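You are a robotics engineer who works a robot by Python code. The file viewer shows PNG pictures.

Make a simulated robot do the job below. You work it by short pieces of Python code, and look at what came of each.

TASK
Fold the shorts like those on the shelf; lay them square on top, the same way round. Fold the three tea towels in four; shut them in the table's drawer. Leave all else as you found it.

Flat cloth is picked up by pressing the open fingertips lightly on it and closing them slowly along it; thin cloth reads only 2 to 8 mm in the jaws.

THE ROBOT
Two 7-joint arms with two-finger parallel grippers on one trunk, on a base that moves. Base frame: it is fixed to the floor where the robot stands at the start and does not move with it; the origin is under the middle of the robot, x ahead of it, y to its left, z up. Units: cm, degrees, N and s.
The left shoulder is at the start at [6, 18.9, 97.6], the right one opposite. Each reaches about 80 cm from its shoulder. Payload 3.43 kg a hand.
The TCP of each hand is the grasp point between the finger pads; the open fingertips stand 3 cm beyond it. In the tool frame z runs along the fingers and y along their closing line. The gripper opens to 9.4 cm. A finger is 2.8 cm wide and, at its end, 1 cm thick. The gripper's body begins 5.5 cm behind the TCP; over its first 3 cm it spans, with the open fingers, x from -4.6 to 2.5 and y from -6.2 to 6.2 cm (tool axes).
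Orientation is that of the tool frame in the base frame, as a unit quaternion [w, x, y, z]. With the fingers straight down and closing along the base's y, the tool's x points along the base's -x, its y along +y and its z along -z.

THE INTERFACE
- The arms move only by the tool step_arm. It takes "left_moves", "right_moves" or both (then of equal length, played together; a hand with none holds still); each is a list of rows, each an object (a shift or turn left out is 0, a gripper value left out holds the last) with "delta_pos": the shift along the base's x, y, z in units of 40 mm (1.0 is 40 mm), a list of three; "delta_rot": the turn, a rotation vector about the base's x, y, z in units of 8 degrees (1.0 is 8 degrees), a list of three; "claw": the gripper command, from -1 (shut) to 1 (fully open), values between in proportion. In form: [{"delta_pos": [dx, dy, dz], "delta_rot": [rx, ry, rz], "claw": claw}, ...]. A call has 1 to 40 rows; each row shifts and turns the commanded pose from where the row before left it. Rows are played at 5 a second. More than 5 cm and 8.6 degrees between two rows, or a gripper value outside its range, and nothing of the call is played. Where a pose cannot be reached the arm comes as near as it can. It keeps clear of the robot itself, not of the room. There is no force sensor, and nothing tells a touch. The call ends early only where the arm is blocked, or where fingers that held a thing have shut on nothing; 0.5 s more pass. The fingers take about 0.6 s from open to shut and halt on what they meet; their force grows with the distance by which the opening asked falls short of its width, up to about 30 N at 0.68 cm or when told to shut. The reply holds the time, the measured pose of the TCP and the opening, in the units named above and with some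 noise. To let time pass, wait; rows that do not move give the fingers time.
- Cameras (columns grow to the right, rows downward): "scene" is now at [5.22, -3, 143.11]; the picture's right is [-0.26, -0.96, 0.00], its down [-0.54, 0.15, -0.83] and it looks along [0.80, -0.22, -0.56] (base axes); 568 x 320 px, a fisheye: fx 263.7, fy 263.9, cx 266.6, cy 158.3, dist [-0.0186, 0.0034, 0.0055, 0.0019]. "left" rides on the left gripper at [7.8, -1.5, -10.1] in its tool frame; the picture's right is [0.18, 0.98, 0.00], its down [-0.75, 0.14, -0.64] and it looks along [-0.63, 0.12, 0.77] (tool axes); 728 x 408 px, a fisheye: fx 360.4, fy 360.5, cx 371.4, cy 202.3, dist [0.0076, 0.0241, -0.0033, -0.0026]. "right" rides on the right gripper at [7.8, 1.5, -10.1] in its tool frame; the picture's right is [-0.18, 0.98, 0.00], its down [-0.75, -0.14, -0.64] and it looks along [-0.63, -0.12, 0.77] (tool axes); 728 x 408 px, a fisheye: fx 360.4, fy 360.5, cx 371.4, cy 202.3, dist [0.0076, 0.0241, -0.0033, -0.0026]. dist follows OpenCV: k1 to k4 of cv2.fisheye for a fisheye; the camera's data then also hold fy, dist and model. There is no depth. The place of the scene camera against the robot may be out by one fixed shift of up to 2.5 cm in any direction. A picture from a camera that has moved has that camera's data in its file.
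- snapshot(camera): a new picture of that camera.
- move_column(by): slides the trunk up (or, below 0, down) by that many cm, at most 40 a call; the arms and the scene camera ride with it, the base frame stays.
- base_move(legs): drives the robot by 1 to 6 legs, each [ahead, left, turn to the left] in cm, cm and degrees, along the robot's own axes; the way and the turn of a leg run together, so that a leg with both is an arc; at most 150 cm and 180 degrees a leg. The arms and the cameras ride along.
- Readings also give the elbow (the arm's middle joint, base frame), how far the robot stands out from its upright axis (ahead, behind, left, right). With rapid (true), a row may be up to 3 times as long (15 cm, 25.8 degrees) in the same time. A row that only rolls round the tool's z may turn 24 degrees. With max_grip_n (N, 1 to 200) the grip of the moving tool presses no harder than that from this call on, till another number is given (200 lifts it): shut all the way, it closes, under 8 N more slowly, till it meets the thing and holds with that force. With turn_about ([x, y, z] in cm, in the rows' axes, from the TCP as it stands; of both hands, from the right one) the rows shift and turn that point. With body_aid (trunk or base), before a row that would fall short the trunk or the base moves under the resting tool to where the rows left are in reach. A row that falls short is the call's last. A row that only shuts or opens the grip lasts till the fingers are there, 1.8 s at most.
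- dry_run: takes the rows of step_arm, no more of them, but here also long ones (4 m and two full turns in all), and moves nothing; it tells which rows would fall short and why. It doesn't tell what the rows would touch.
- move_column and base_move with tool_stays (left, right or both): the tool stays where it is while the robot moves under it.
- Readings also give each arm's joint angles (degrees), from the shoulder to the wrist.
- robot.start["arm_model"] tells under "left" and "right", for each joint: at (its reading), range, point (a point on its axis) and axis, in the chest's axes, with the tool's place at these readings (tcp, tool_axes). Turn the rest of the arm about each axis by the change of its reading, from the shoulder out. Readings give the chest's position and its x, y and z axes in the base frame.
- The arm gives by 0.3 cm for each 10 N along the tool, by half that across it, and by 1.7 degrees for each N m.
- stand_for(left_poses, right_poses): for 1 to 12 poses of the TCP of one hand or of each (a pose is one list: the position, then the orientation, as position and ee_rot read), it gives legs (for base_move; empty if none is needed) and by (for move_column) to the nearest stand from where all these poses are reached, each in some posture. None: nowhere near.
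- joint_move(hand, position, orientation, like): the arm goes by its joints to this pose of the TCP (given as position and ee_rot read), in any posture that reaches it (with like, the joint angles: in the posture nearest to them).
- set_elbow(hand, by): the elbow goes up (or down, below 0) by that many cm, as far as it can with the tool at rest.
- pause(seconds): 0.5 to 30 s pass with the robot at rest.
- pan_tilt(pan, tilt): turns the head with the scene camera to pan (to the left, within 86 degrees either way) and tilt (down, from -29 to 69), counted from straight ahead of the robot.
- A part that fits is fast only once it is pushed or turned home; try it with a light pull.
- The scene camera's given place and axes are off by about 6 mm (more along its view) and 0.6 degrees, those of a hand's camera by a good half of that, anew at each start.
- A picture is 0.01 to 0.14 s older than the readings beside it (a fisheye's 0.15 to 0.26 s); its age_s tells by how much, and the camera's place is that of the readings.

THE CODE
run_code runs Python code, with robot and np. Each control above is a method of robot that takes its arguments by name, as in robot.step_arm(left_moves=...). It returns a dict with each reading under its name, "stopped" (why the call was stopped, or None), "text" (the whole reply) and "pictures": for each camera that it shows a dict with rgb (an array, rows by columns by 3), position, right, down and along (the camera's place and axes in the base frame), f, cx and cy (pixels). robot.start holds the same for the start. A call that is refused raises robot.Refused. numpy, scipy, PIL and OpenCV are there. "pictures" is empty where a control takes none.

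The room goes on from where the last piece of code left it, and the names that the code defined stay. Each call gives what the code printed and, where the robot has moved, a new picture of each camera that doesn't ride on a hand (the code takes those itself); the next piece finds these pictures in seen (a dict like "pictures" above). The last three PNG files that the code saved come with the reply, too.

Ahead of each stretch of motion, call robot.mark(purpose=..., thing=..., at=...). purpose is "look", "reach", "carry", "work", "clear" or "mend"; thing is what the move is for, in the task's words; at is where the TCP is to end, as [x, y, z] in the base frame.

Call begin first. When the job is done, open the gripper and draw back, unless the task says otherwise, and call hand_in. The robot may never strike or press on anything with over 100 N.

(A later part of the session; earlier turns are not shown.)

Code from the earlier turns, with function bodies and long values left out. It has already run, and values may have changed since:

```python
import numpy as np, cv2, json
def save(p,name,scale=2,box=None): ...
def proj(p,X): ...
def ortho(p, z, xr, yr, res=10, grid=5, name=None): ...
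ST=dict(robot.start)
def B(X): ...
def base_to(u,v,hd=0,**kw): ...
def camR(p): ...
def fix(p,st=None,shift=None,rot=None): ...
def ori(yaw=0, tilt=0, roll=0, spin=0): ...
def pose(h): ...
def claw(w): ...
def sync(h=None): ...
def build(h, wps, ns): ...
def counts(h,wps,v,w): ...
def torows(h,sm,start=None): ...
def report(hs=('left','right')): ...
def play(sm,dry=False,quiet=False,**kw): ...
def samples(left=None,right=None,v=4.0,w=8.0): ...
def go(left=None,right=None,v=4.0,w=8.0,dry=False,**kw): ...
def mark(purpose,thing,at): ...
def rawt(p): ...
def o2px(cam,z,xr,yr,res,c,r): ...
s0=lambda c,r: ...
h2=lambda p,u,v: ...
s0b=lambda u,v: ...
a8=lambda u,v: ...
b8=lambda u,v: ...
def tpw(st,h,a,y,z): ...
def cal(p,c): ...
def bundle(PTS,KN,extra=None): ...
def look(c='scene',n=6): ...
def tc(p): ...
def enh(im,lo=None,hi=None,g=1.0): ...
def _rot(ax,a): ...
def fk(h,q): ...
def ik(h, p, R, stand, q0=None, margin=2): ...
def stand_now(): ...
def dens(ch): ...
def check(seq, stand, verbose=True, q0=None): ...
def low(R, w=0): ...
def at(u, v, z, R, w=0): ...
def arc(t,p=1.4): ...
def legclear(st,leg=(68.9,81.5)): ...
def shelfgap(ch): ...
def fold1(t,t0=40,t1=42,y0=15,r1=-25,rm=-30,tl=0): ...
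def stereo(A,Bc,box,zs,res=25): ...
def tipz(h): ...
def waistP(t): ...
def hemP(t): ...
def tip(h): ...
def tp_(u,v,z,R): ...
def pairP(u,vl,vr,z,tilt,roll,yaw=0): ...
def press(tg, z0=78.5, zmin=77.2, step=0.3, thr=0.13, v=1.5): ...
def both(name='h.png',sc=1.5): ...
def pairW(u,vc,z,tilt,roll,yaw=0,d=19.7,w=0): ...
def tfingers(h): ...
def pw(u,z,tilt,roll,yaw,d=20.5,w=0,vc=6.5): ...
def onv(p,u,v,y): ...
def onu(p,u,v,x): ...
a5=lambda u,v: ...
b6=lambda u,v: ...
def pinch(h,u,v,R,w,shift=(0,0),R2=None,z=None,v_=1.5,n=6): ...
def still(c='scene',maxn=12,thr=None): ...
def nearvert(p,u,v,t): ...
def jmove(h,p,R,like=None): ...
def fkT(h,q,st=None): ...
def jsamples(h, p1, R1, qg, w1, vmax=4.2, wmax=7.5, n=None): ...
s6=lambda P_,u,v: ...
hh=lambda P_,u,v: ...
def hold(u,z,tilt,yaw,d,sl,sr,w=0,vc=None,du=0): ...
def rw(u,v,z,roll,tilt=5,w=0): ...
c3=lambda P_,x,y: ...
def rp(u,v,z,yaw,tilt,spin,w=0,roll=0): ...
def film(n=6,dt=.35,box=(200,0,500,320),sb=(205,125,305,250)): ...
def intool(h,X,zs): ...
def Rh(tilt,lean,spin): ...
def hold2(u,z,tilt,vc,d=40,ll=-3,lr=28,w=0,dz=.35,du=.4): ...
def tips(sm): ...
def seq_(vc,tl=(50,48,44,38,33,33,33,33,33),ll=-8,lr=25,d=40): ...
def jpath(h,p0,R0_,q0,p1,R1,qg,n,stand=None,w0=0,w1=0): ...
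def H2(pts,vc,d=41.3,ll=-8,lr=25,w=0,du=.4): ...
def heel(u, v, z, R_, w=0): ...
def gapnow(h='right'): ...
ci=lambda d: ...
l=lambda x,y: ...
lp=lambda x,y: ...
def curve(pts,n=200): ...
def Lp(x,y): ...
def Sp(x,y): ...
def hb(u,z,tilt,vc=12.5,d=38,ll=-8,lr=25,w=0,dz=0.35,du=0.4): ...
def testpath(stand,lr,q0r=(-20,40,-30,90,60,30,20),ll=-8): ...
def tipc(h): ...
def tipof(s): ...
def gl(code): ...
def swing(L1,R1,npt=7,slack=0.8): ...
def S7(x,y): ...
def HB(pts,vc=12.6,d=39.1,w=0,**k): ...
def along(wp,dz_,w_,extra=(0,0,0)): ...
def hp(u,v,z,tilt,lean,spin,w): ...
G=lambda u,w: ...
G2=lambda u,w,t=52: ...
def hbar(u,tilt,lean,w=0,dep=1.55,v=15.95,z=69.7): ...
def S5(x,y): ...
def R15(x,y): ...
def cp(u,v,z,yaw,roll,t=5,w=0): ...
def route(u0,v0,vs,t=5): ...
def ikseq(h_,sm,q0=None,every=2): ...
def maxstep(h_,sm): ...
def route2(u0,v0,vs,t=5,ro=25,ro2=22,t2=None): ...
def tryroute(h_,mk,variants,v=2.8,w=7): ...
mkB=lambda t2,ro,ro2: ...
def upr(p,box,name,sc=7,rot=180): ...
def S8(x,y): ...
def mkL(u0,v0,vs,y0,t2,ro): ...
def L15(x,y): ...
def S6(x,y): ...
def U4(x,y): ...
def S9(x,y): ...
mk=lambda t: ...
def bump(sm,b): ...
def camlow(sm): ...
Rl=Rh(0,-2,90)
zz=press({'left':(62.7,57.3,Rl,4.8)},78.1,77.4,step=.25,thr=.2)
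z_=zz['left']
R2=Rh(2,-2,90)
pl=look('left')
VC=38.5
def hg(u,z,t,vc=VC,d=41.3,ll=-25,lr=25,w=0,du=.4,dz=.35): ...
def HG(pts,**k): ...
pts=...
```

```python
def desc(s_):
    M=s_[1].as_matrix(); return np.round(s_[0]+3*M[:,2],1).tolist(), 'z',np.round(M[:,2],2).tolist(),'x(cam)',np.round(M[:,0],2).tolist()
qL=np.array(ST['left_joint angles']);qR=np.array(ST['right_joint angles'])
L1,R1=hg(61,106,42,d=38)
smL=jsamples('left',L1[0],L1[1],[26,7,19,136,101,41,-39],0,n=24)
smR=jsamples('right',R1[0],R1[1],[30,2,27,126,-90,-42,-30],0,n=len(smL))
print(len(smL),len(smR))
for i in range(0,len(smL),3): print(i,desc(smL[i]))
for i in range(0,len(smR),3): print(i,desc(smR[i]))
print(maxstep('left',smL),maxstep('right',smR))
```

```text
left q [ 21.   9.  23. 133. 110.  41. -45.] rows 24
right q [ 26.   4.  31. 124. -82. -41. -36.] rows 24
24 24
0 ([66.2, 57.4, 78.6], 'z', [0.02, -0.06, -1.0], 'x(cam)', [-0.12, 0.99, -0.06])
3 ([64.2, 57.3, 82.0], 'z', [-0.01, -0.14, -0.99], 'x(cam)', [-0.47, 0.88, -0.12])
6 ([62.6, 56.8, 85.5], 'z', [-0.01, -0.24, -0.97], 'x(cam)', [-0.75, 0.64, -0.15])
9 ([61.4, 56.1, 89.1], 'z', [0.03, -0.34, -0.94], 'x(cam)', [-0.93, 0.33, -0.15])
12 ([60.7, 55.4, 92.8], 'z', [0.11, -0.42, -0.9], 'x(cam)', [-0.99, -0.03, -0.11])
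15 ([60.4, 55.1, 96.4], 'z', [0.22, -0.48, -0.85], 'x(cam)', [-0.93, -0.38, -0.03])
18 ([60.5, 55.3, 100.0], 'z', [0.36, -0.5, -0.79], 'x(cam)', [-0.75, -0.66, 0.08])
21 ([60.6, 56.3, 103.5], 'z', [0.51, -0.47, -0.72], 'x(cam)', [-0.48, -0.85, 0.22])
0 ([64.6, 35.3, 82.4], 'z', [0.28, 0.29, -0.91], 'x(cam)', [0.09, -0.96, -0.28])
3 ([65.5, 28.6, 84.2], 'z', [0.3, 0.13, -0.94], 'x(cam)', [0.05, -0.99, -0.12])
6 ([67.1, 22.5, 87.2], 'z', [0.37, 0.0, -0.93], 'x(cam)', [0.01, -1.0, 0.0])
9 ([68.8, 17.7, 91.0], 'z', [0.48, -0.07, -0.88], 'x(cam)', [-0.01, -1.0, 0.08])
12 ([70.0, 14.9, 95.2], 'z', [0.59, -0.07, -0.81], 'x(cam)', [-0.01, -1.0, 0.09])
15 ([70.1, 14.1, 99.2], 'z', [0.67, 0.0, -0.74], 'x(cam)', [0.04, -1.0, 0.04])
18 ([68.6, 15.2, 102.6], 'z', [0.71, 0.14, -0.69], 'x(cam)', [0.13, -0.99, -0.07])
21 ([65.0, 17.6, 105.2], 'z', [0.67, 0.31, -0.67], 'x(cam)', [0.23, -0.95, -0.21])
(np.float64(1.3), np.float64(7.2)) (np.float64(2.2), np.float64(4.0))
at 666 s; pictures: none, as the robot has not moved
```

```python
L1,R1=hg(60.5,107,42,d=38)
smL=jsamples('left',L1[0],L1[1],[26,7,19,136,101,41,-39],0,n=24)
smR=bump(jsamples('right',R1[0],R1[1],[30,2,27,126,-90,-42,-30],0,n=24),(-4,6,0))
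smL=bump(smL,(1.5,0,0))
print([round(float(np.linalg.norm(np.array(desc(a)[0])-np.array(desc(b)[0]))),1) for a,b in zip(smL,smR)])
print(ikseq('right',smR,every=3)); print(ikseq('left',smL,every=3))
r=play({'left':smL,'right':smR},dry=True)
```

```text
left q [ 21.   7.  21. 135. 108.  40. -43.] rows 24
right q [ 27.   2.  30. 125. -84. -41. -34.] rows 24
[21.7, 23.2, 24.6, 26.0, 27.4, 28.7, 29.9, 31.2, 32.2, 33.1, 34.0, 34.8, 35.4, 35.9, 36.3, 36.7, 36.9, 37.2, 37.2, 37.3, 37.4, 37.6, 37.7, 38.0]
[([-14, 25, 73, 62, 91, 12, -168], 0.0), ([-13, 20, 69, 72, 89, 4, -167], 0.0), ([-11, 9, 75, 74, 87, -4, -168], 0.0), ([-8, -6, 85, 73, 83, -8, -167], 0.0), ([-3, -16, 87, 78, 44, -8, -134], 0.0), ([4, -16, 75, 92, -11, -15, -85], 0.0), ([12, -12, 61, 105, -44, -25, -60], 0.0), ([21, -7, 47, 115, -70, -34, -41], 0.0), ([27, -4, 38, 120, -87, -41, -30], 0.0)]
[([0, 62, 16, 83, 11, 18, -93], 0.0), ([3, 55, 17, 89, 22, 21, -86], 0.0), ([5, 49, 17, 94, 34, 25, -78], 0.0), ([8, 42, 18, 100, 45, 28, -70], 0.0), ([11, 35, 19, 107, 58, 30, -64], 0.0), ([13, 27, 20, 113, 71, 33, -58], 0.0), ([16, 19, 22, 121, 85, 35, -52], 0.0), ([19, 11, 23, 128, 98, 38, -46], 0.0), ([21, 5, 24, 133, 107, 40, -42], 0.0)]
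dry 24 every row is in reach
at 666 s; pictures: scene
```

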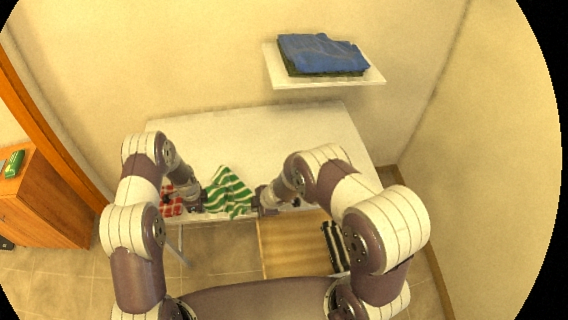

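```python
mark('mend','green tea towel',(60.5,38.5,107))
play({'left':smL,'right':smR})
ps=look('scene'); save(ps,'s.png',2.5)
pl=look('left'); save(pl,'l.png',2); pr=look('right'); save(pr,'r.png',2)
```

```text
left [ 58.36  58.6  108.62] off [ 0.08 -0.17 -0.05] 0.3 w 0.28 q [21.0, 5.2, 24.0, 133.5, 107.7, 39.8, -42.4]
right [ 59.15  18.17 109.39] off [ 0.07 -0.06  0.02] 0.3 w 0.24 q [26.7, -2.7, 36.8, 120.9, -87.3, -40.5, -29.8]
at 673 s; pictures: scene, s.png, l.png, r.png
```

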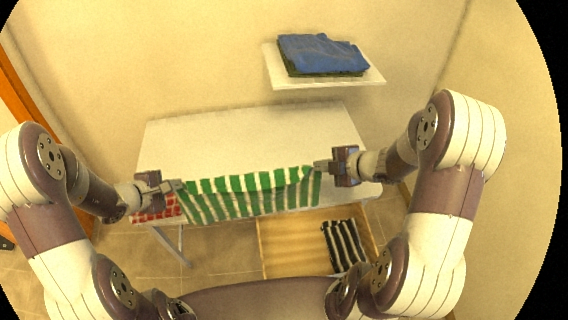

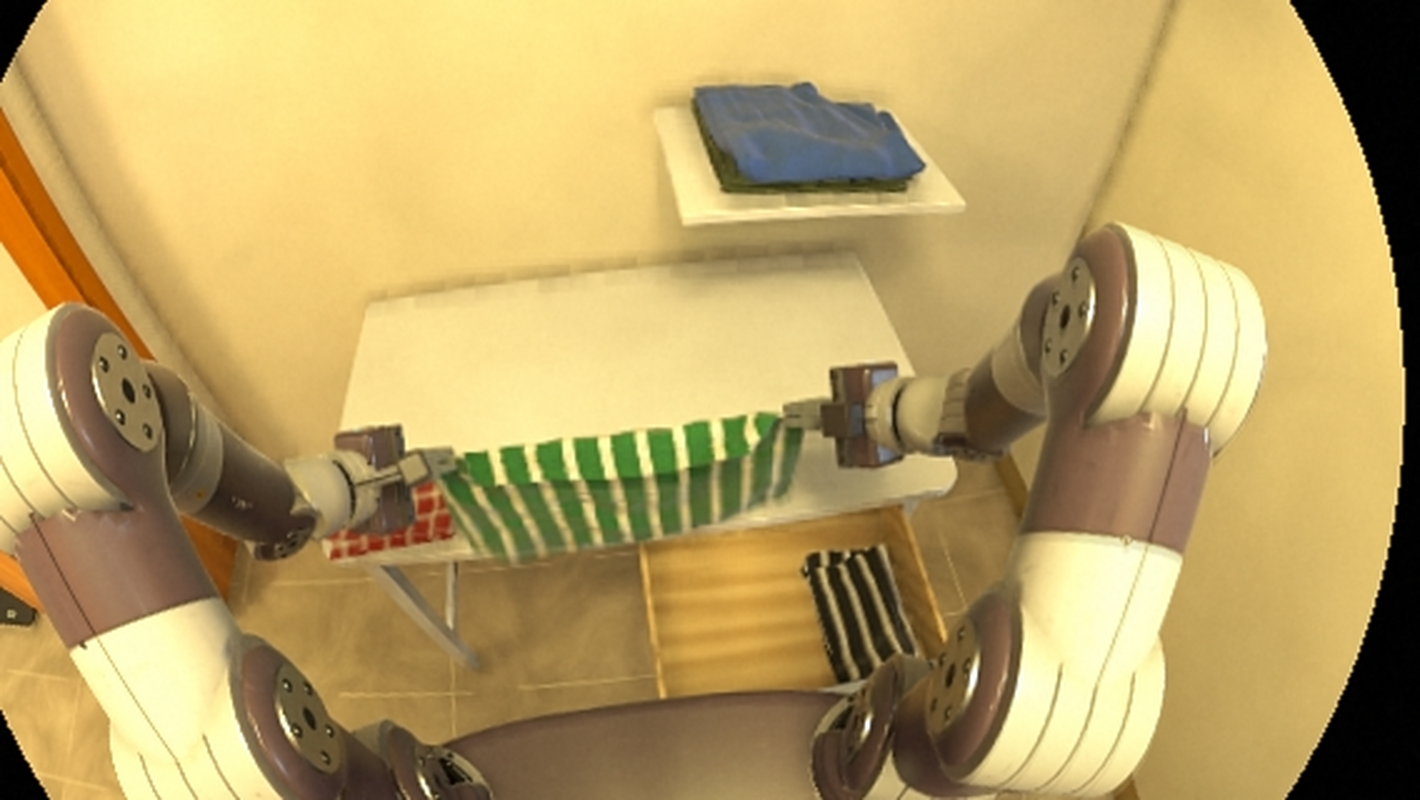

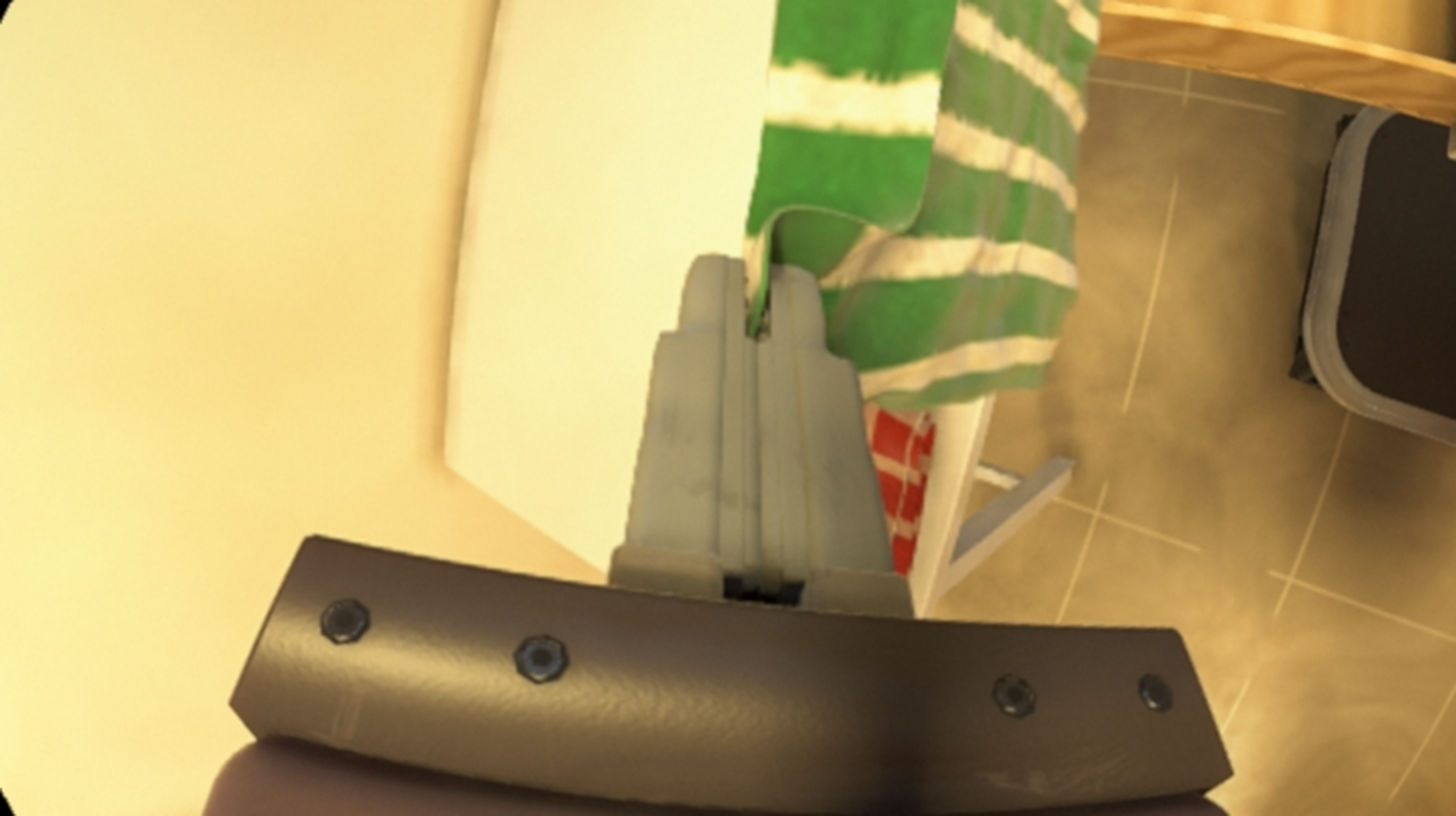

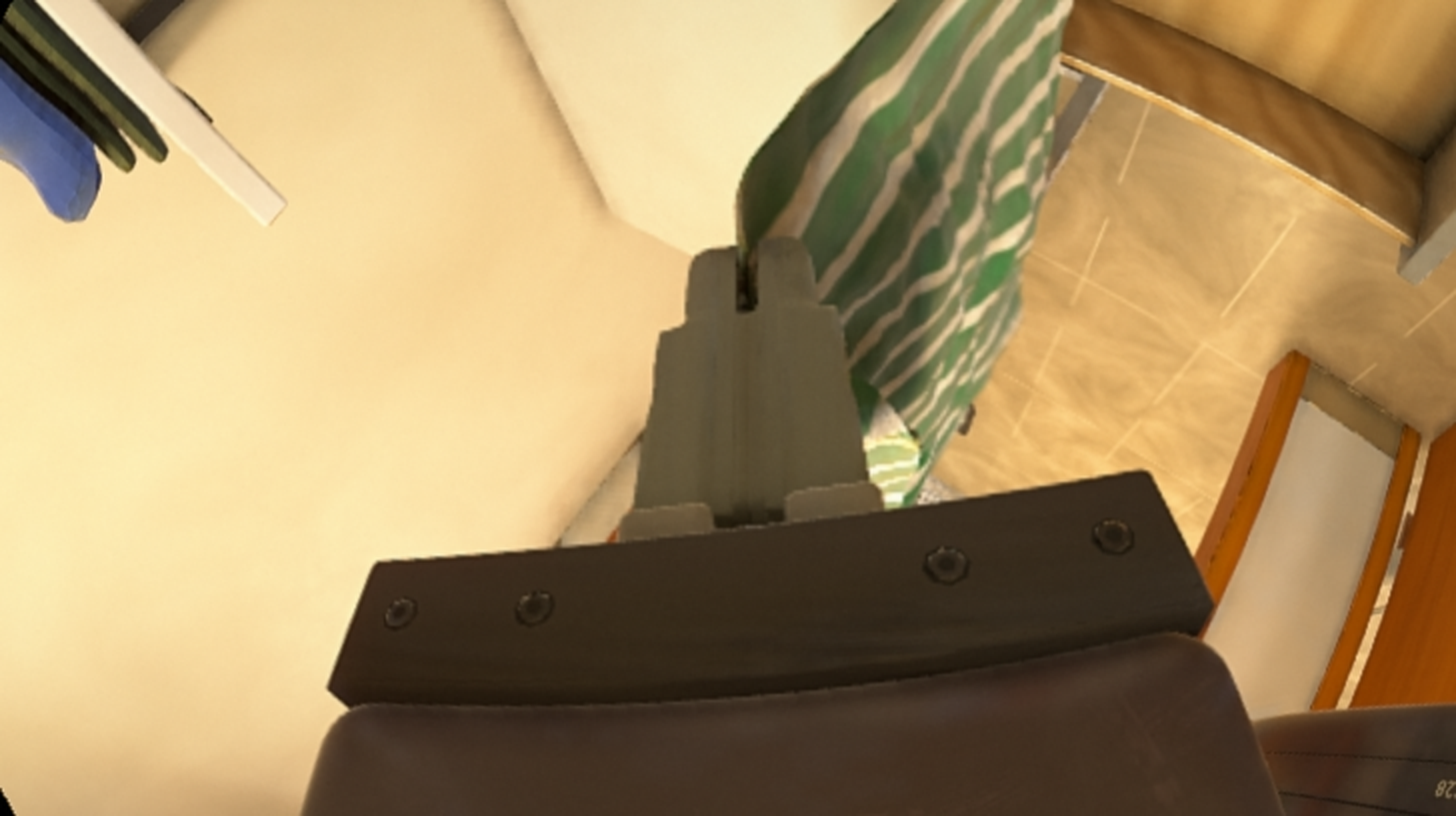

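```python
upr(ps,(150,140,350,240),'s.png',7,0)
for h_ in ('left','right'):
    t_=tipc(h_)[0]; print(h_,t_,proj(ps,t_))
for v_ in (52,45,38.5,32,25):
    print(v_,[np.round(proj(ps,np.array([60.5,v_,z])),1).tolist() for z in (107,105,103)])
for (x,y) in [(200,179.5),(225,175.5),(250,172),(275,169),(300,166)]:
    print(np.round(onu(ps,x,y,60.5),1))
```

```text
left [ 60.1   57.5  106.65] [175.97882028 184.45788423]
right [ 60.9   19.5  107.35] [316.7360719  163.78486432]
52 [[195.5, 180.3], [197.1, 184.5], [198.7, 188.4]]
45 [[221.6, 177.4], [222.7, 181.6], [223.7, 185.6]]
38.5 [[246.3, 174.5], [246.8, 178.8], [247.3, 182.9]]
32 [[271.0, 171.5], [271.0, 175.8], [270.9, 180.0]]
25 [[297.1, 168.3], [296.5, 172.6], [295.9, 176.8]]
[ 60.5  50.7 107.1]
[ 60.5  44.  107.7]
[ 60.5  37.5 107.9]
[ 60.5  31.  107.9]
[ 60.5  24.3 107.9]
at 673 s; pictures: s.png
```

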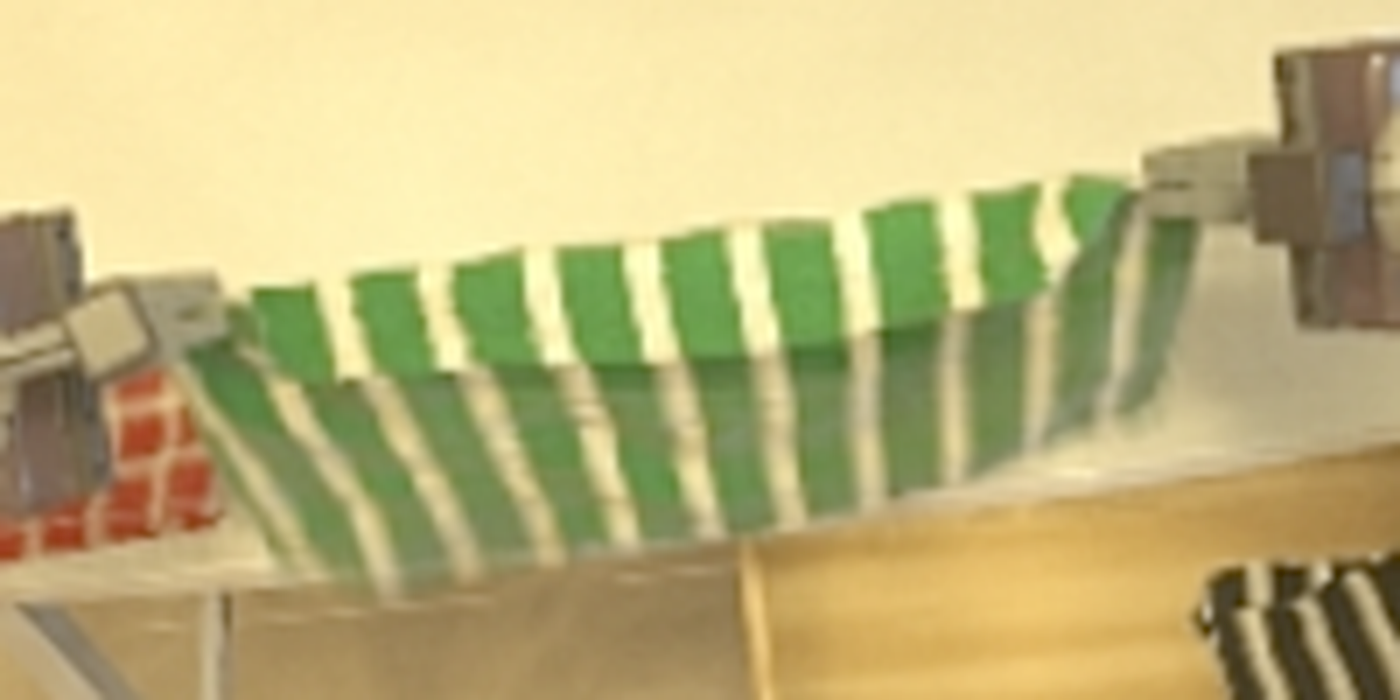

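```python
W=HG([(60,104,34)],d=40.0,ll=-32,lr=30)
r=go(**W,v=1.2,w=3,dry=True)
if 'every row' in r['text']:
    go(**W,v=1.2,w=3)
ps=look('scene'); upr(ps,(150,140,350,240),'s.png',7,0)
pl=look('left'); save(pl,'l.png',2); pr=look('right'); save(pr,'r.png',2)
```

```text
dry 4 every row is in reach
left [ 58.23  59.81 105.63] off [ 0.06 -0.28 -0.13] 0.4 w 0.28 q [25.9, 16.5, 19.9, 128.1, 89.7, 43.2, -29.6]
right [ 59.1   17.03 106.38] off [ 0.15  0.03 -0.12] 0.4 w 0.24 q [29.6, 8.4, 32.7, 116.2, -100.1, -43.4, -19.9]
at 676 s; pictures: scene, s.png, l.png, r.png
```

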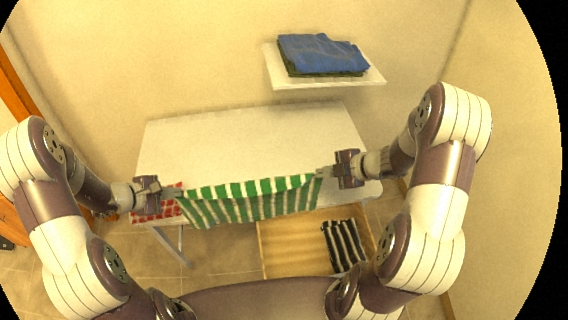

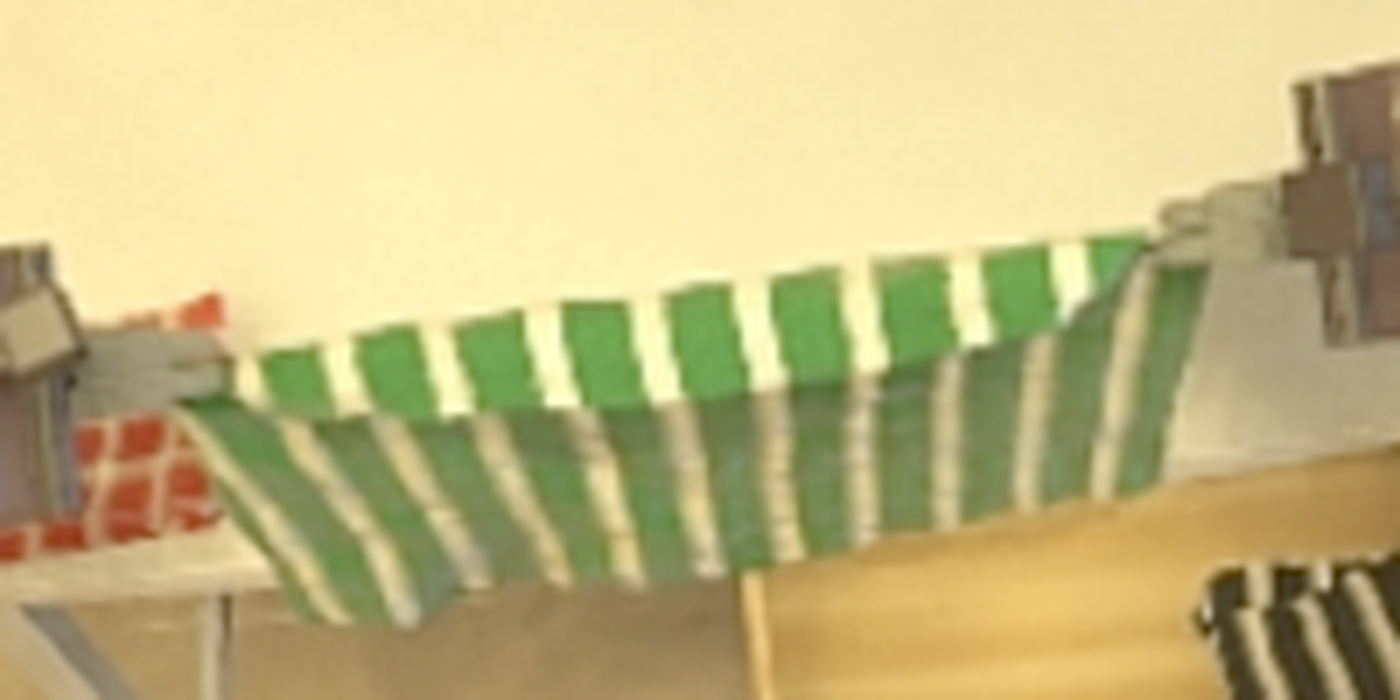

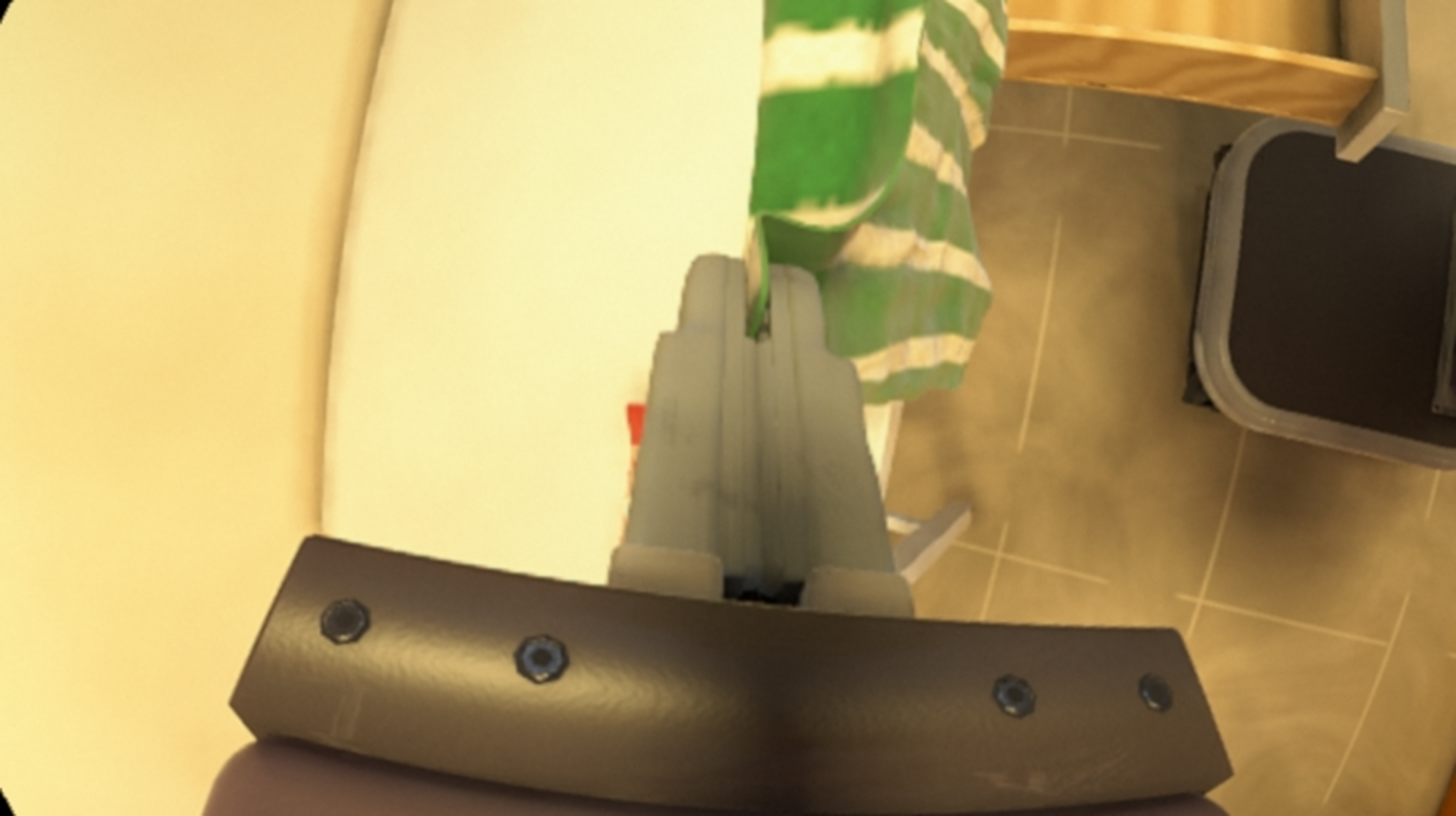

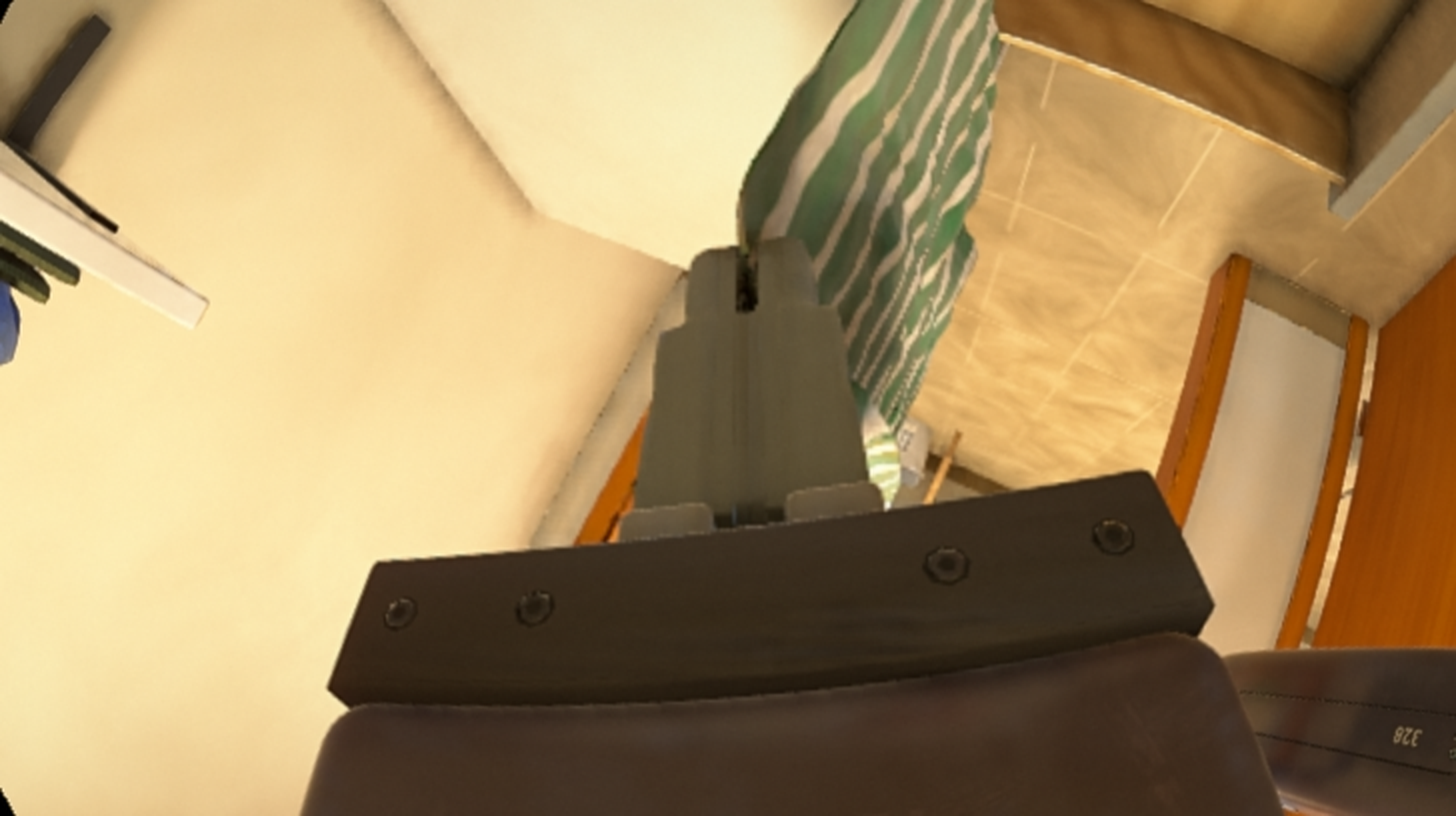

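```python
KG=dict(vc=36.8,d=39.7,ll=-30,lr=29)
W=HG([(63.5,101.8,34),(68,99.3,34),(79,93.3,32),(85,89.3,30)],**KG)
mark('work','green tea towel',(85,36.8,89.3))
r=go(**W,v=2.5,w=5,dry=True)
if 'every row' in r['text']:
    go(**W,v=2.5,w=5)
ps=look('scene'); upr(ps,(150,120,350,240),'s.png',7,0)
ortho(ps,77.9,(55,100),(5,75),16,5,'o.png')
pl=look('left'); save(pl,'l.png',2)
```

```text
dry 14 every row is in reach
left [83.4  57.99 91.14] off [ 0.09 -0.16 -0.06] 0.3 w 0.28 q [10.6, 72.0, 1.7, 66.6, 68.7, 37.8, 14.8]
right [84.3  15.41 91.84] off [ 0.21 -0.08 -0.08] 0.4 w 0.24 q [16.9, 72.8, 6.4, 54.1, -121.2, -43.9, 22.0]
at 680 s; pictures: scene, s.png, o.png, l.png
```

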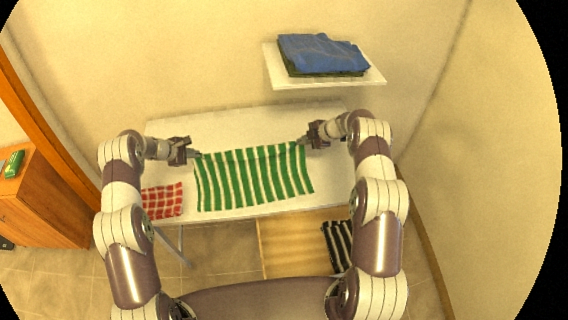

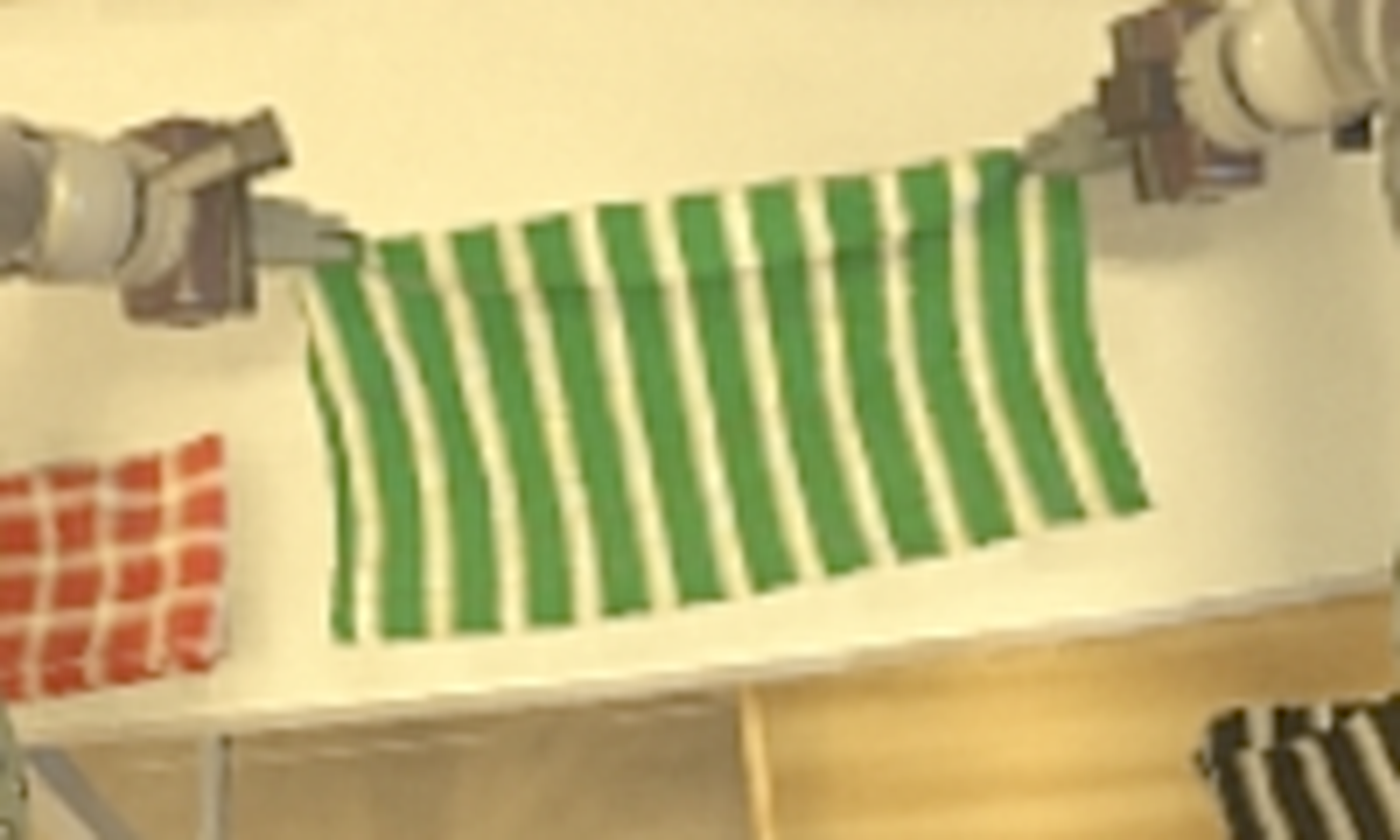

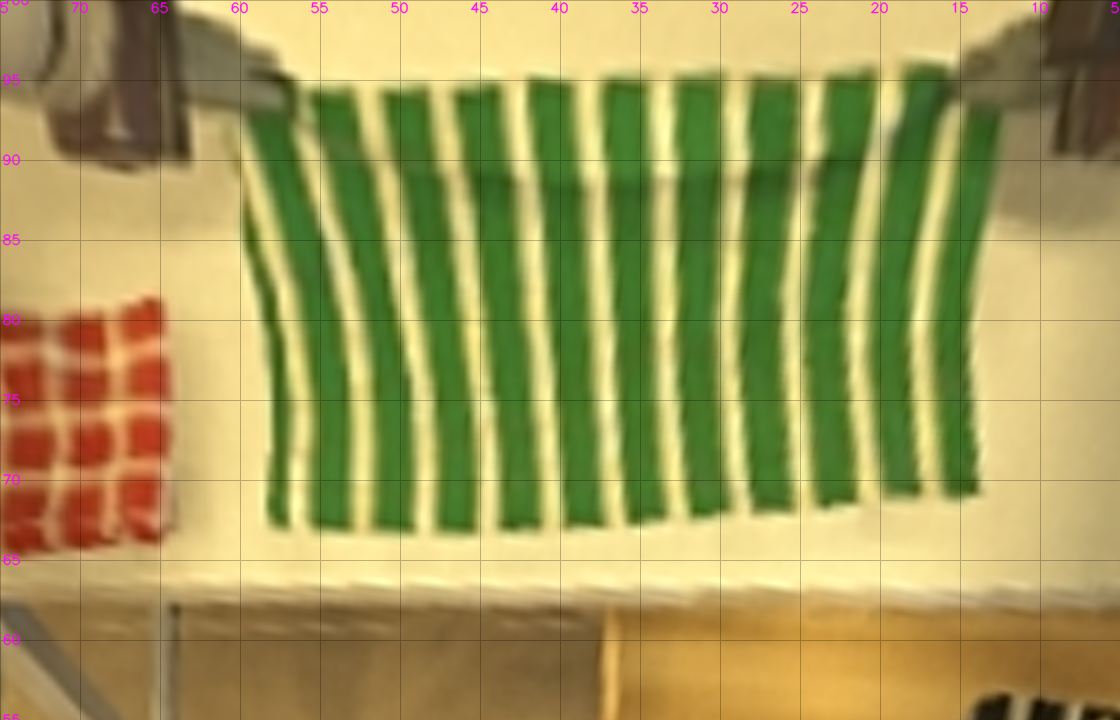

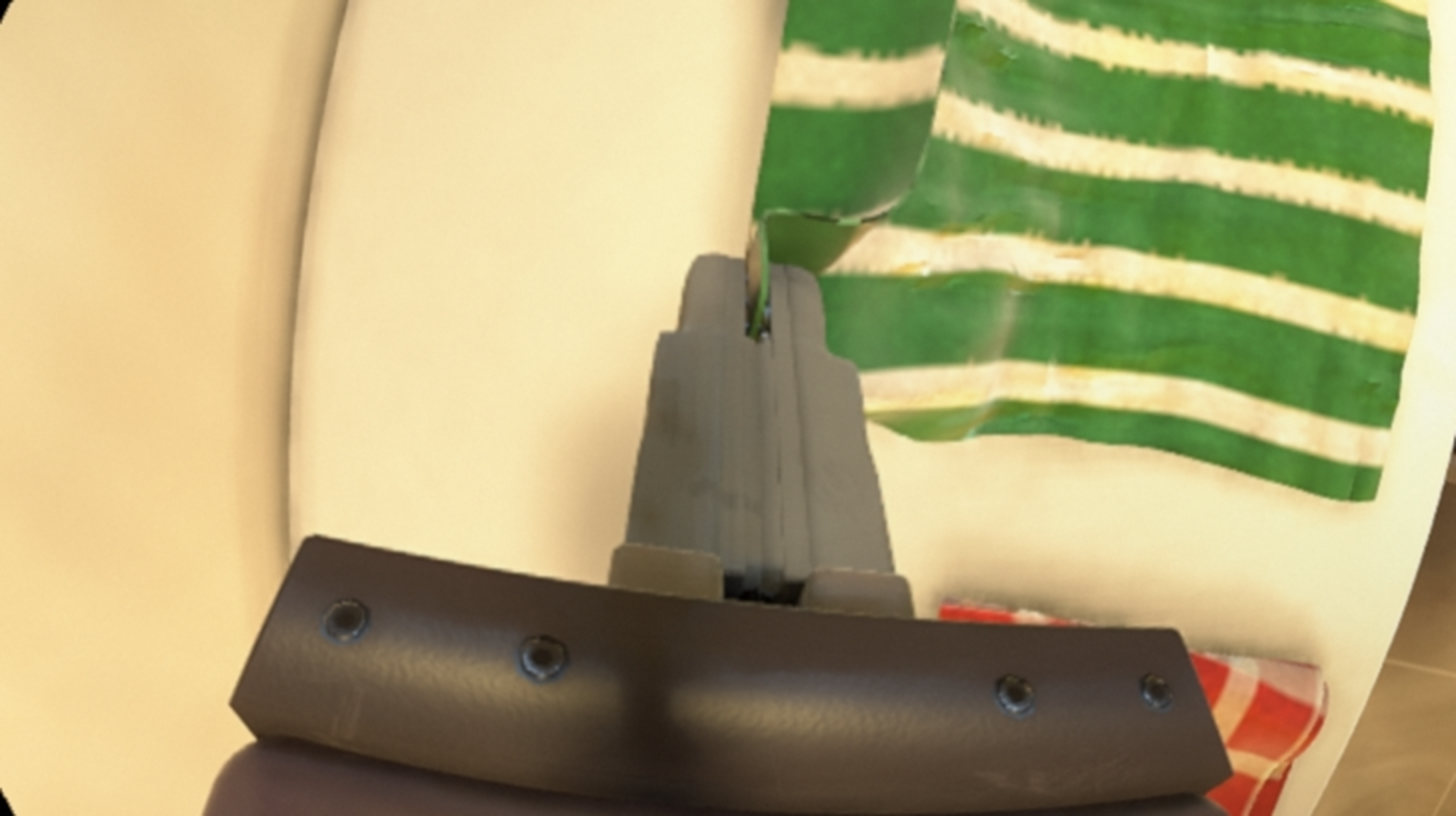

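```python
KG=dict(vc=36.5,d=39.6,ll=-30,lr=29)
W1=[hg(82.5,90,32,du=.7,**KG),hg(77.5,88,34,du=1.0,**KG),hg(72.8,83.5,36,du=1.3,**KG)]
W=dict(left=[x[0] for x in W1],right=[x[1] for x in W1])
mark('work','green tea towel',(71,36.5,81))
r=go(**W,v=2.2,w=5,dry=True)
if 'every row' in r['text']:
    go(**W,v=2.2,w=5)
ps=look('scene'); upr(ps,(150,120,350,240),'s.png',7,0)
ortho(ps,77.9,(55,100),(5,75),16,5,'o.png')
pl=look('left'); save(pl,'l.png',2)
```

```text
dry 9 every row is in reach
left [70.05 57.67 85.21] off [ 0.07 -0.13 -0.04] 0.2 w 0.28 q [14.5, 55.9, 30.4, 85.1, 112.7, 41.8, -44.1]
right [72.66 15.15 85.95] off [ 0.11 -0.1  -0.02] 0.3 w 0.24 q [22.6, 56.0, 33.2, 71.5, -86.9, -40.3, -28.3]
at 682 s; pictures: scene, s.png, o.png, l.png
```

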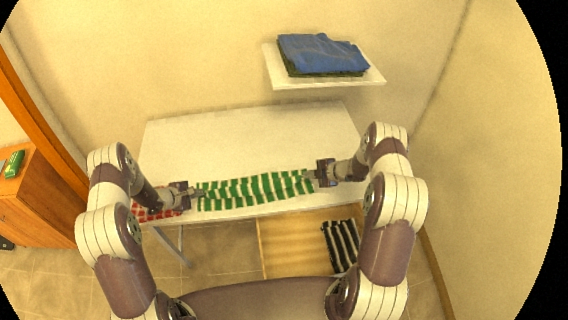

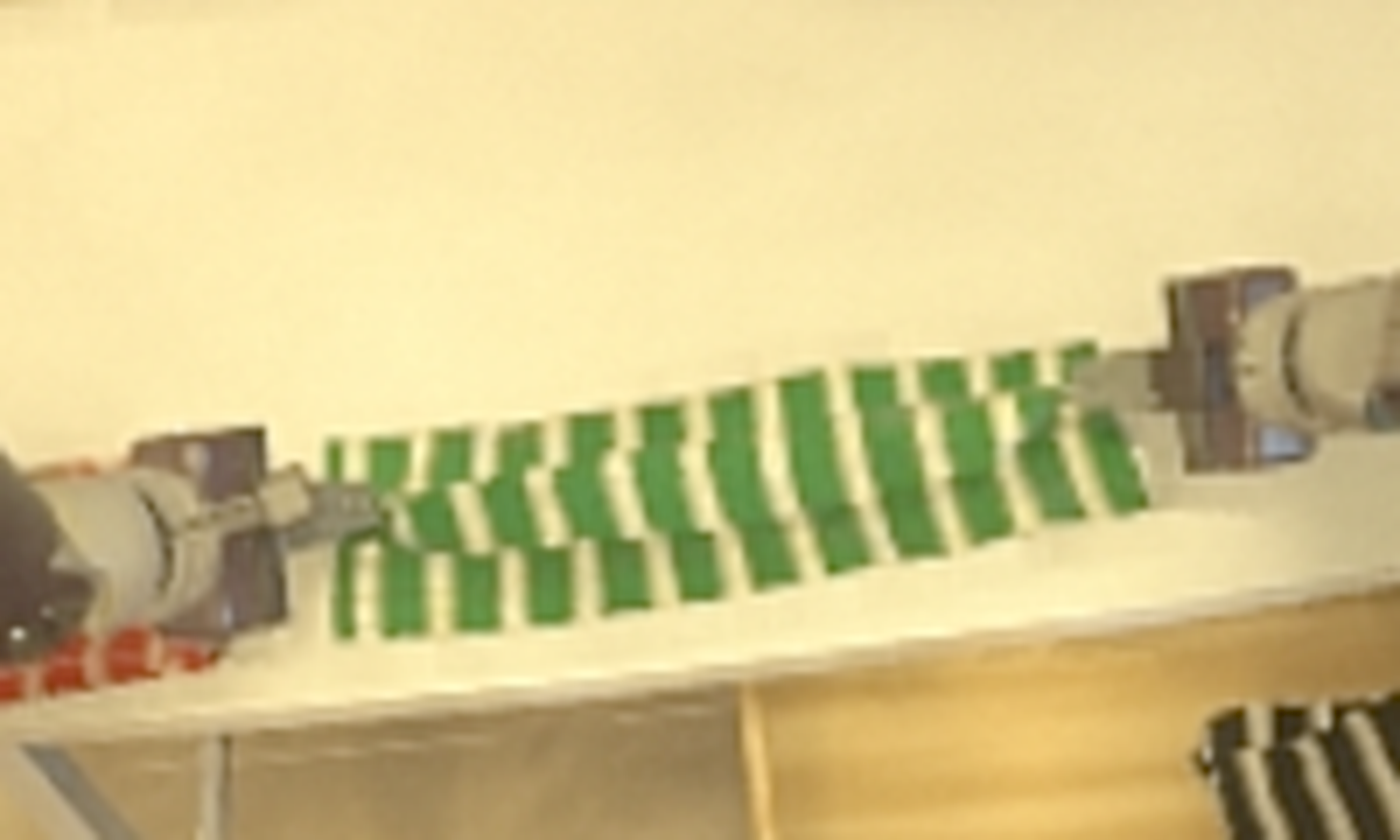

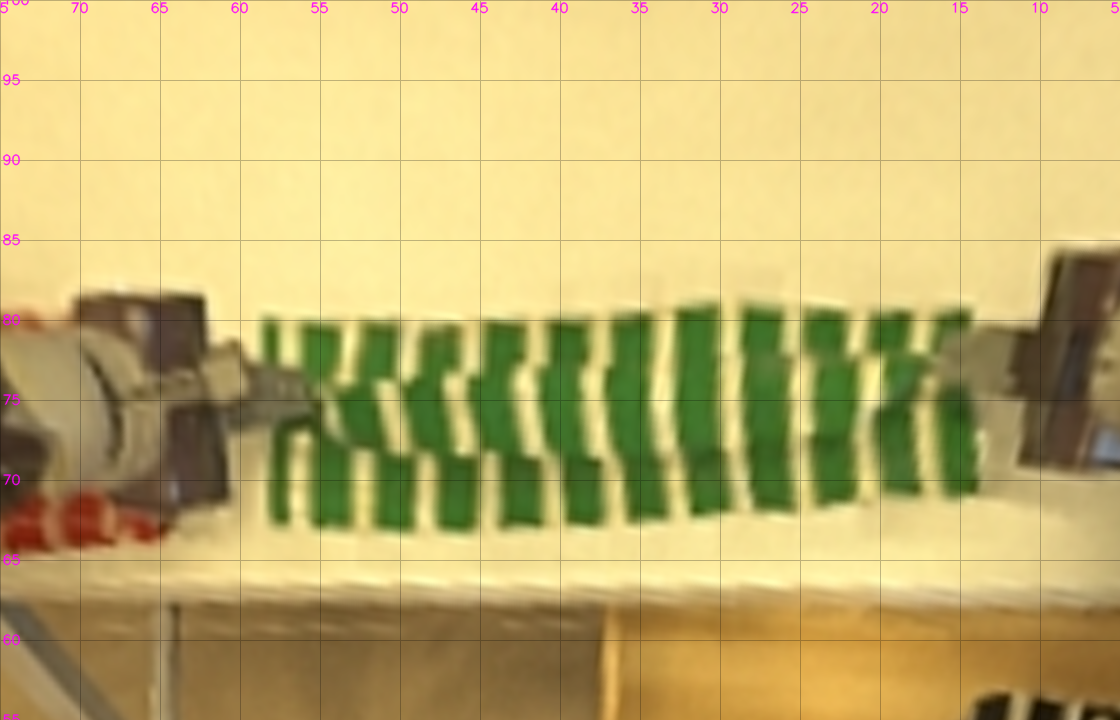

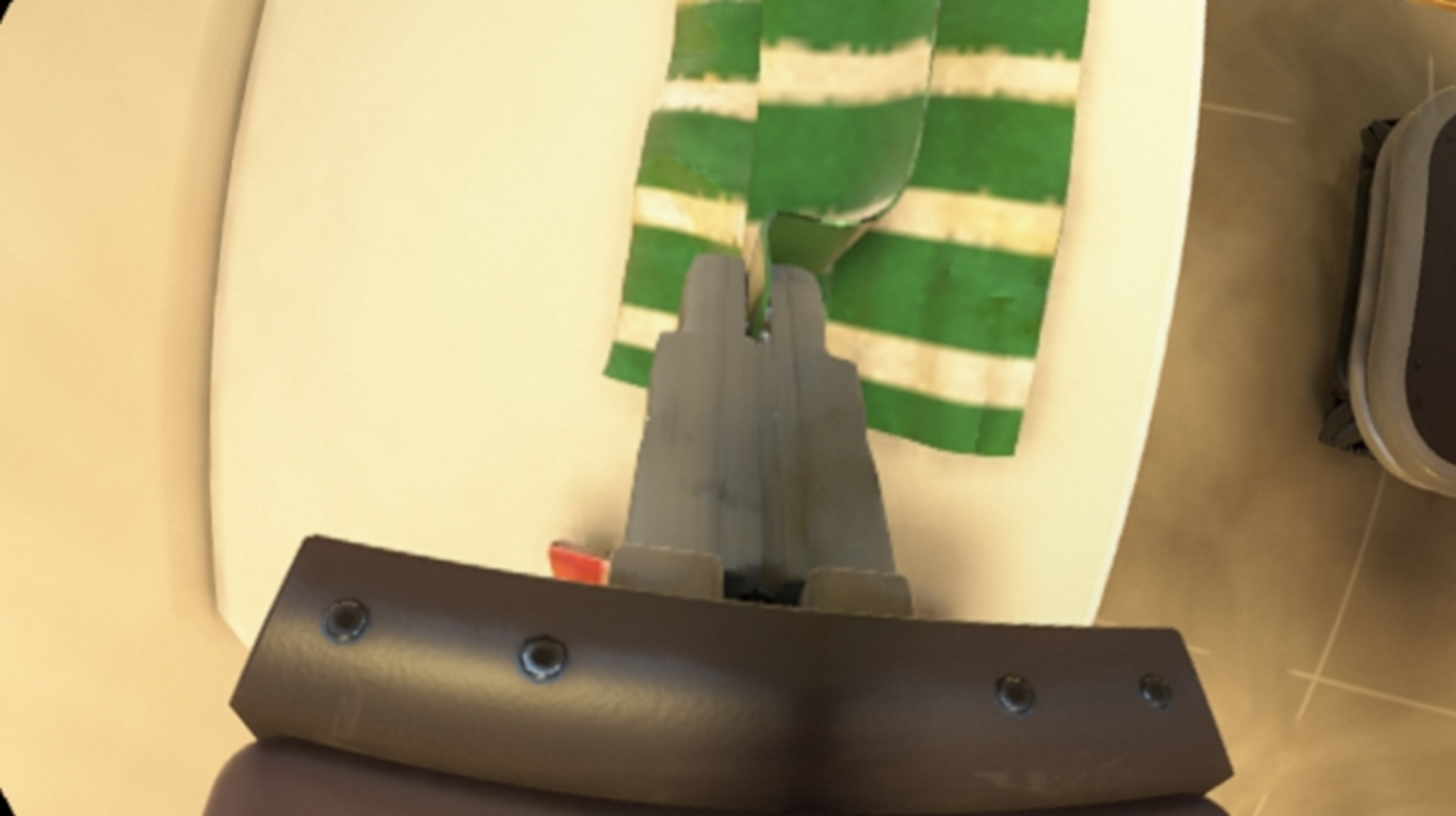

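```python
Wf=hg(71.2,80.2,33,du=1.25,vc=36.5,d=39.4,ll=-30,lr=29)
W=dict(left=[Wf[0]],right=[Wf[1]])
go(**W,v=1.5,w=4)
ps=look('scene'); ortho(ps,78.3,(58,90),(5,70),18,5,'o.png')
pl=look('left'); save(pl,'l.png',2); pr=look('right'); save(pr,'r.png',2)
```

```text
left [68.56 57.59 81.98] off [ 0.02 -0.11 -0.05] 0.3 w 0.28 q [14.5, 60.0, 31.3, 82.5, 112.9, 40.8, -44.5]
right [71.08 15.3  82.79] off [ 0.06 -0.05  0.04] 0.2 w 0.24 q [22.8, 60.0, 33.6, 69.7, -86.9, -39.4, -28.8]
at 683 s; pictures: scene, o.png, l.png, r.png
```

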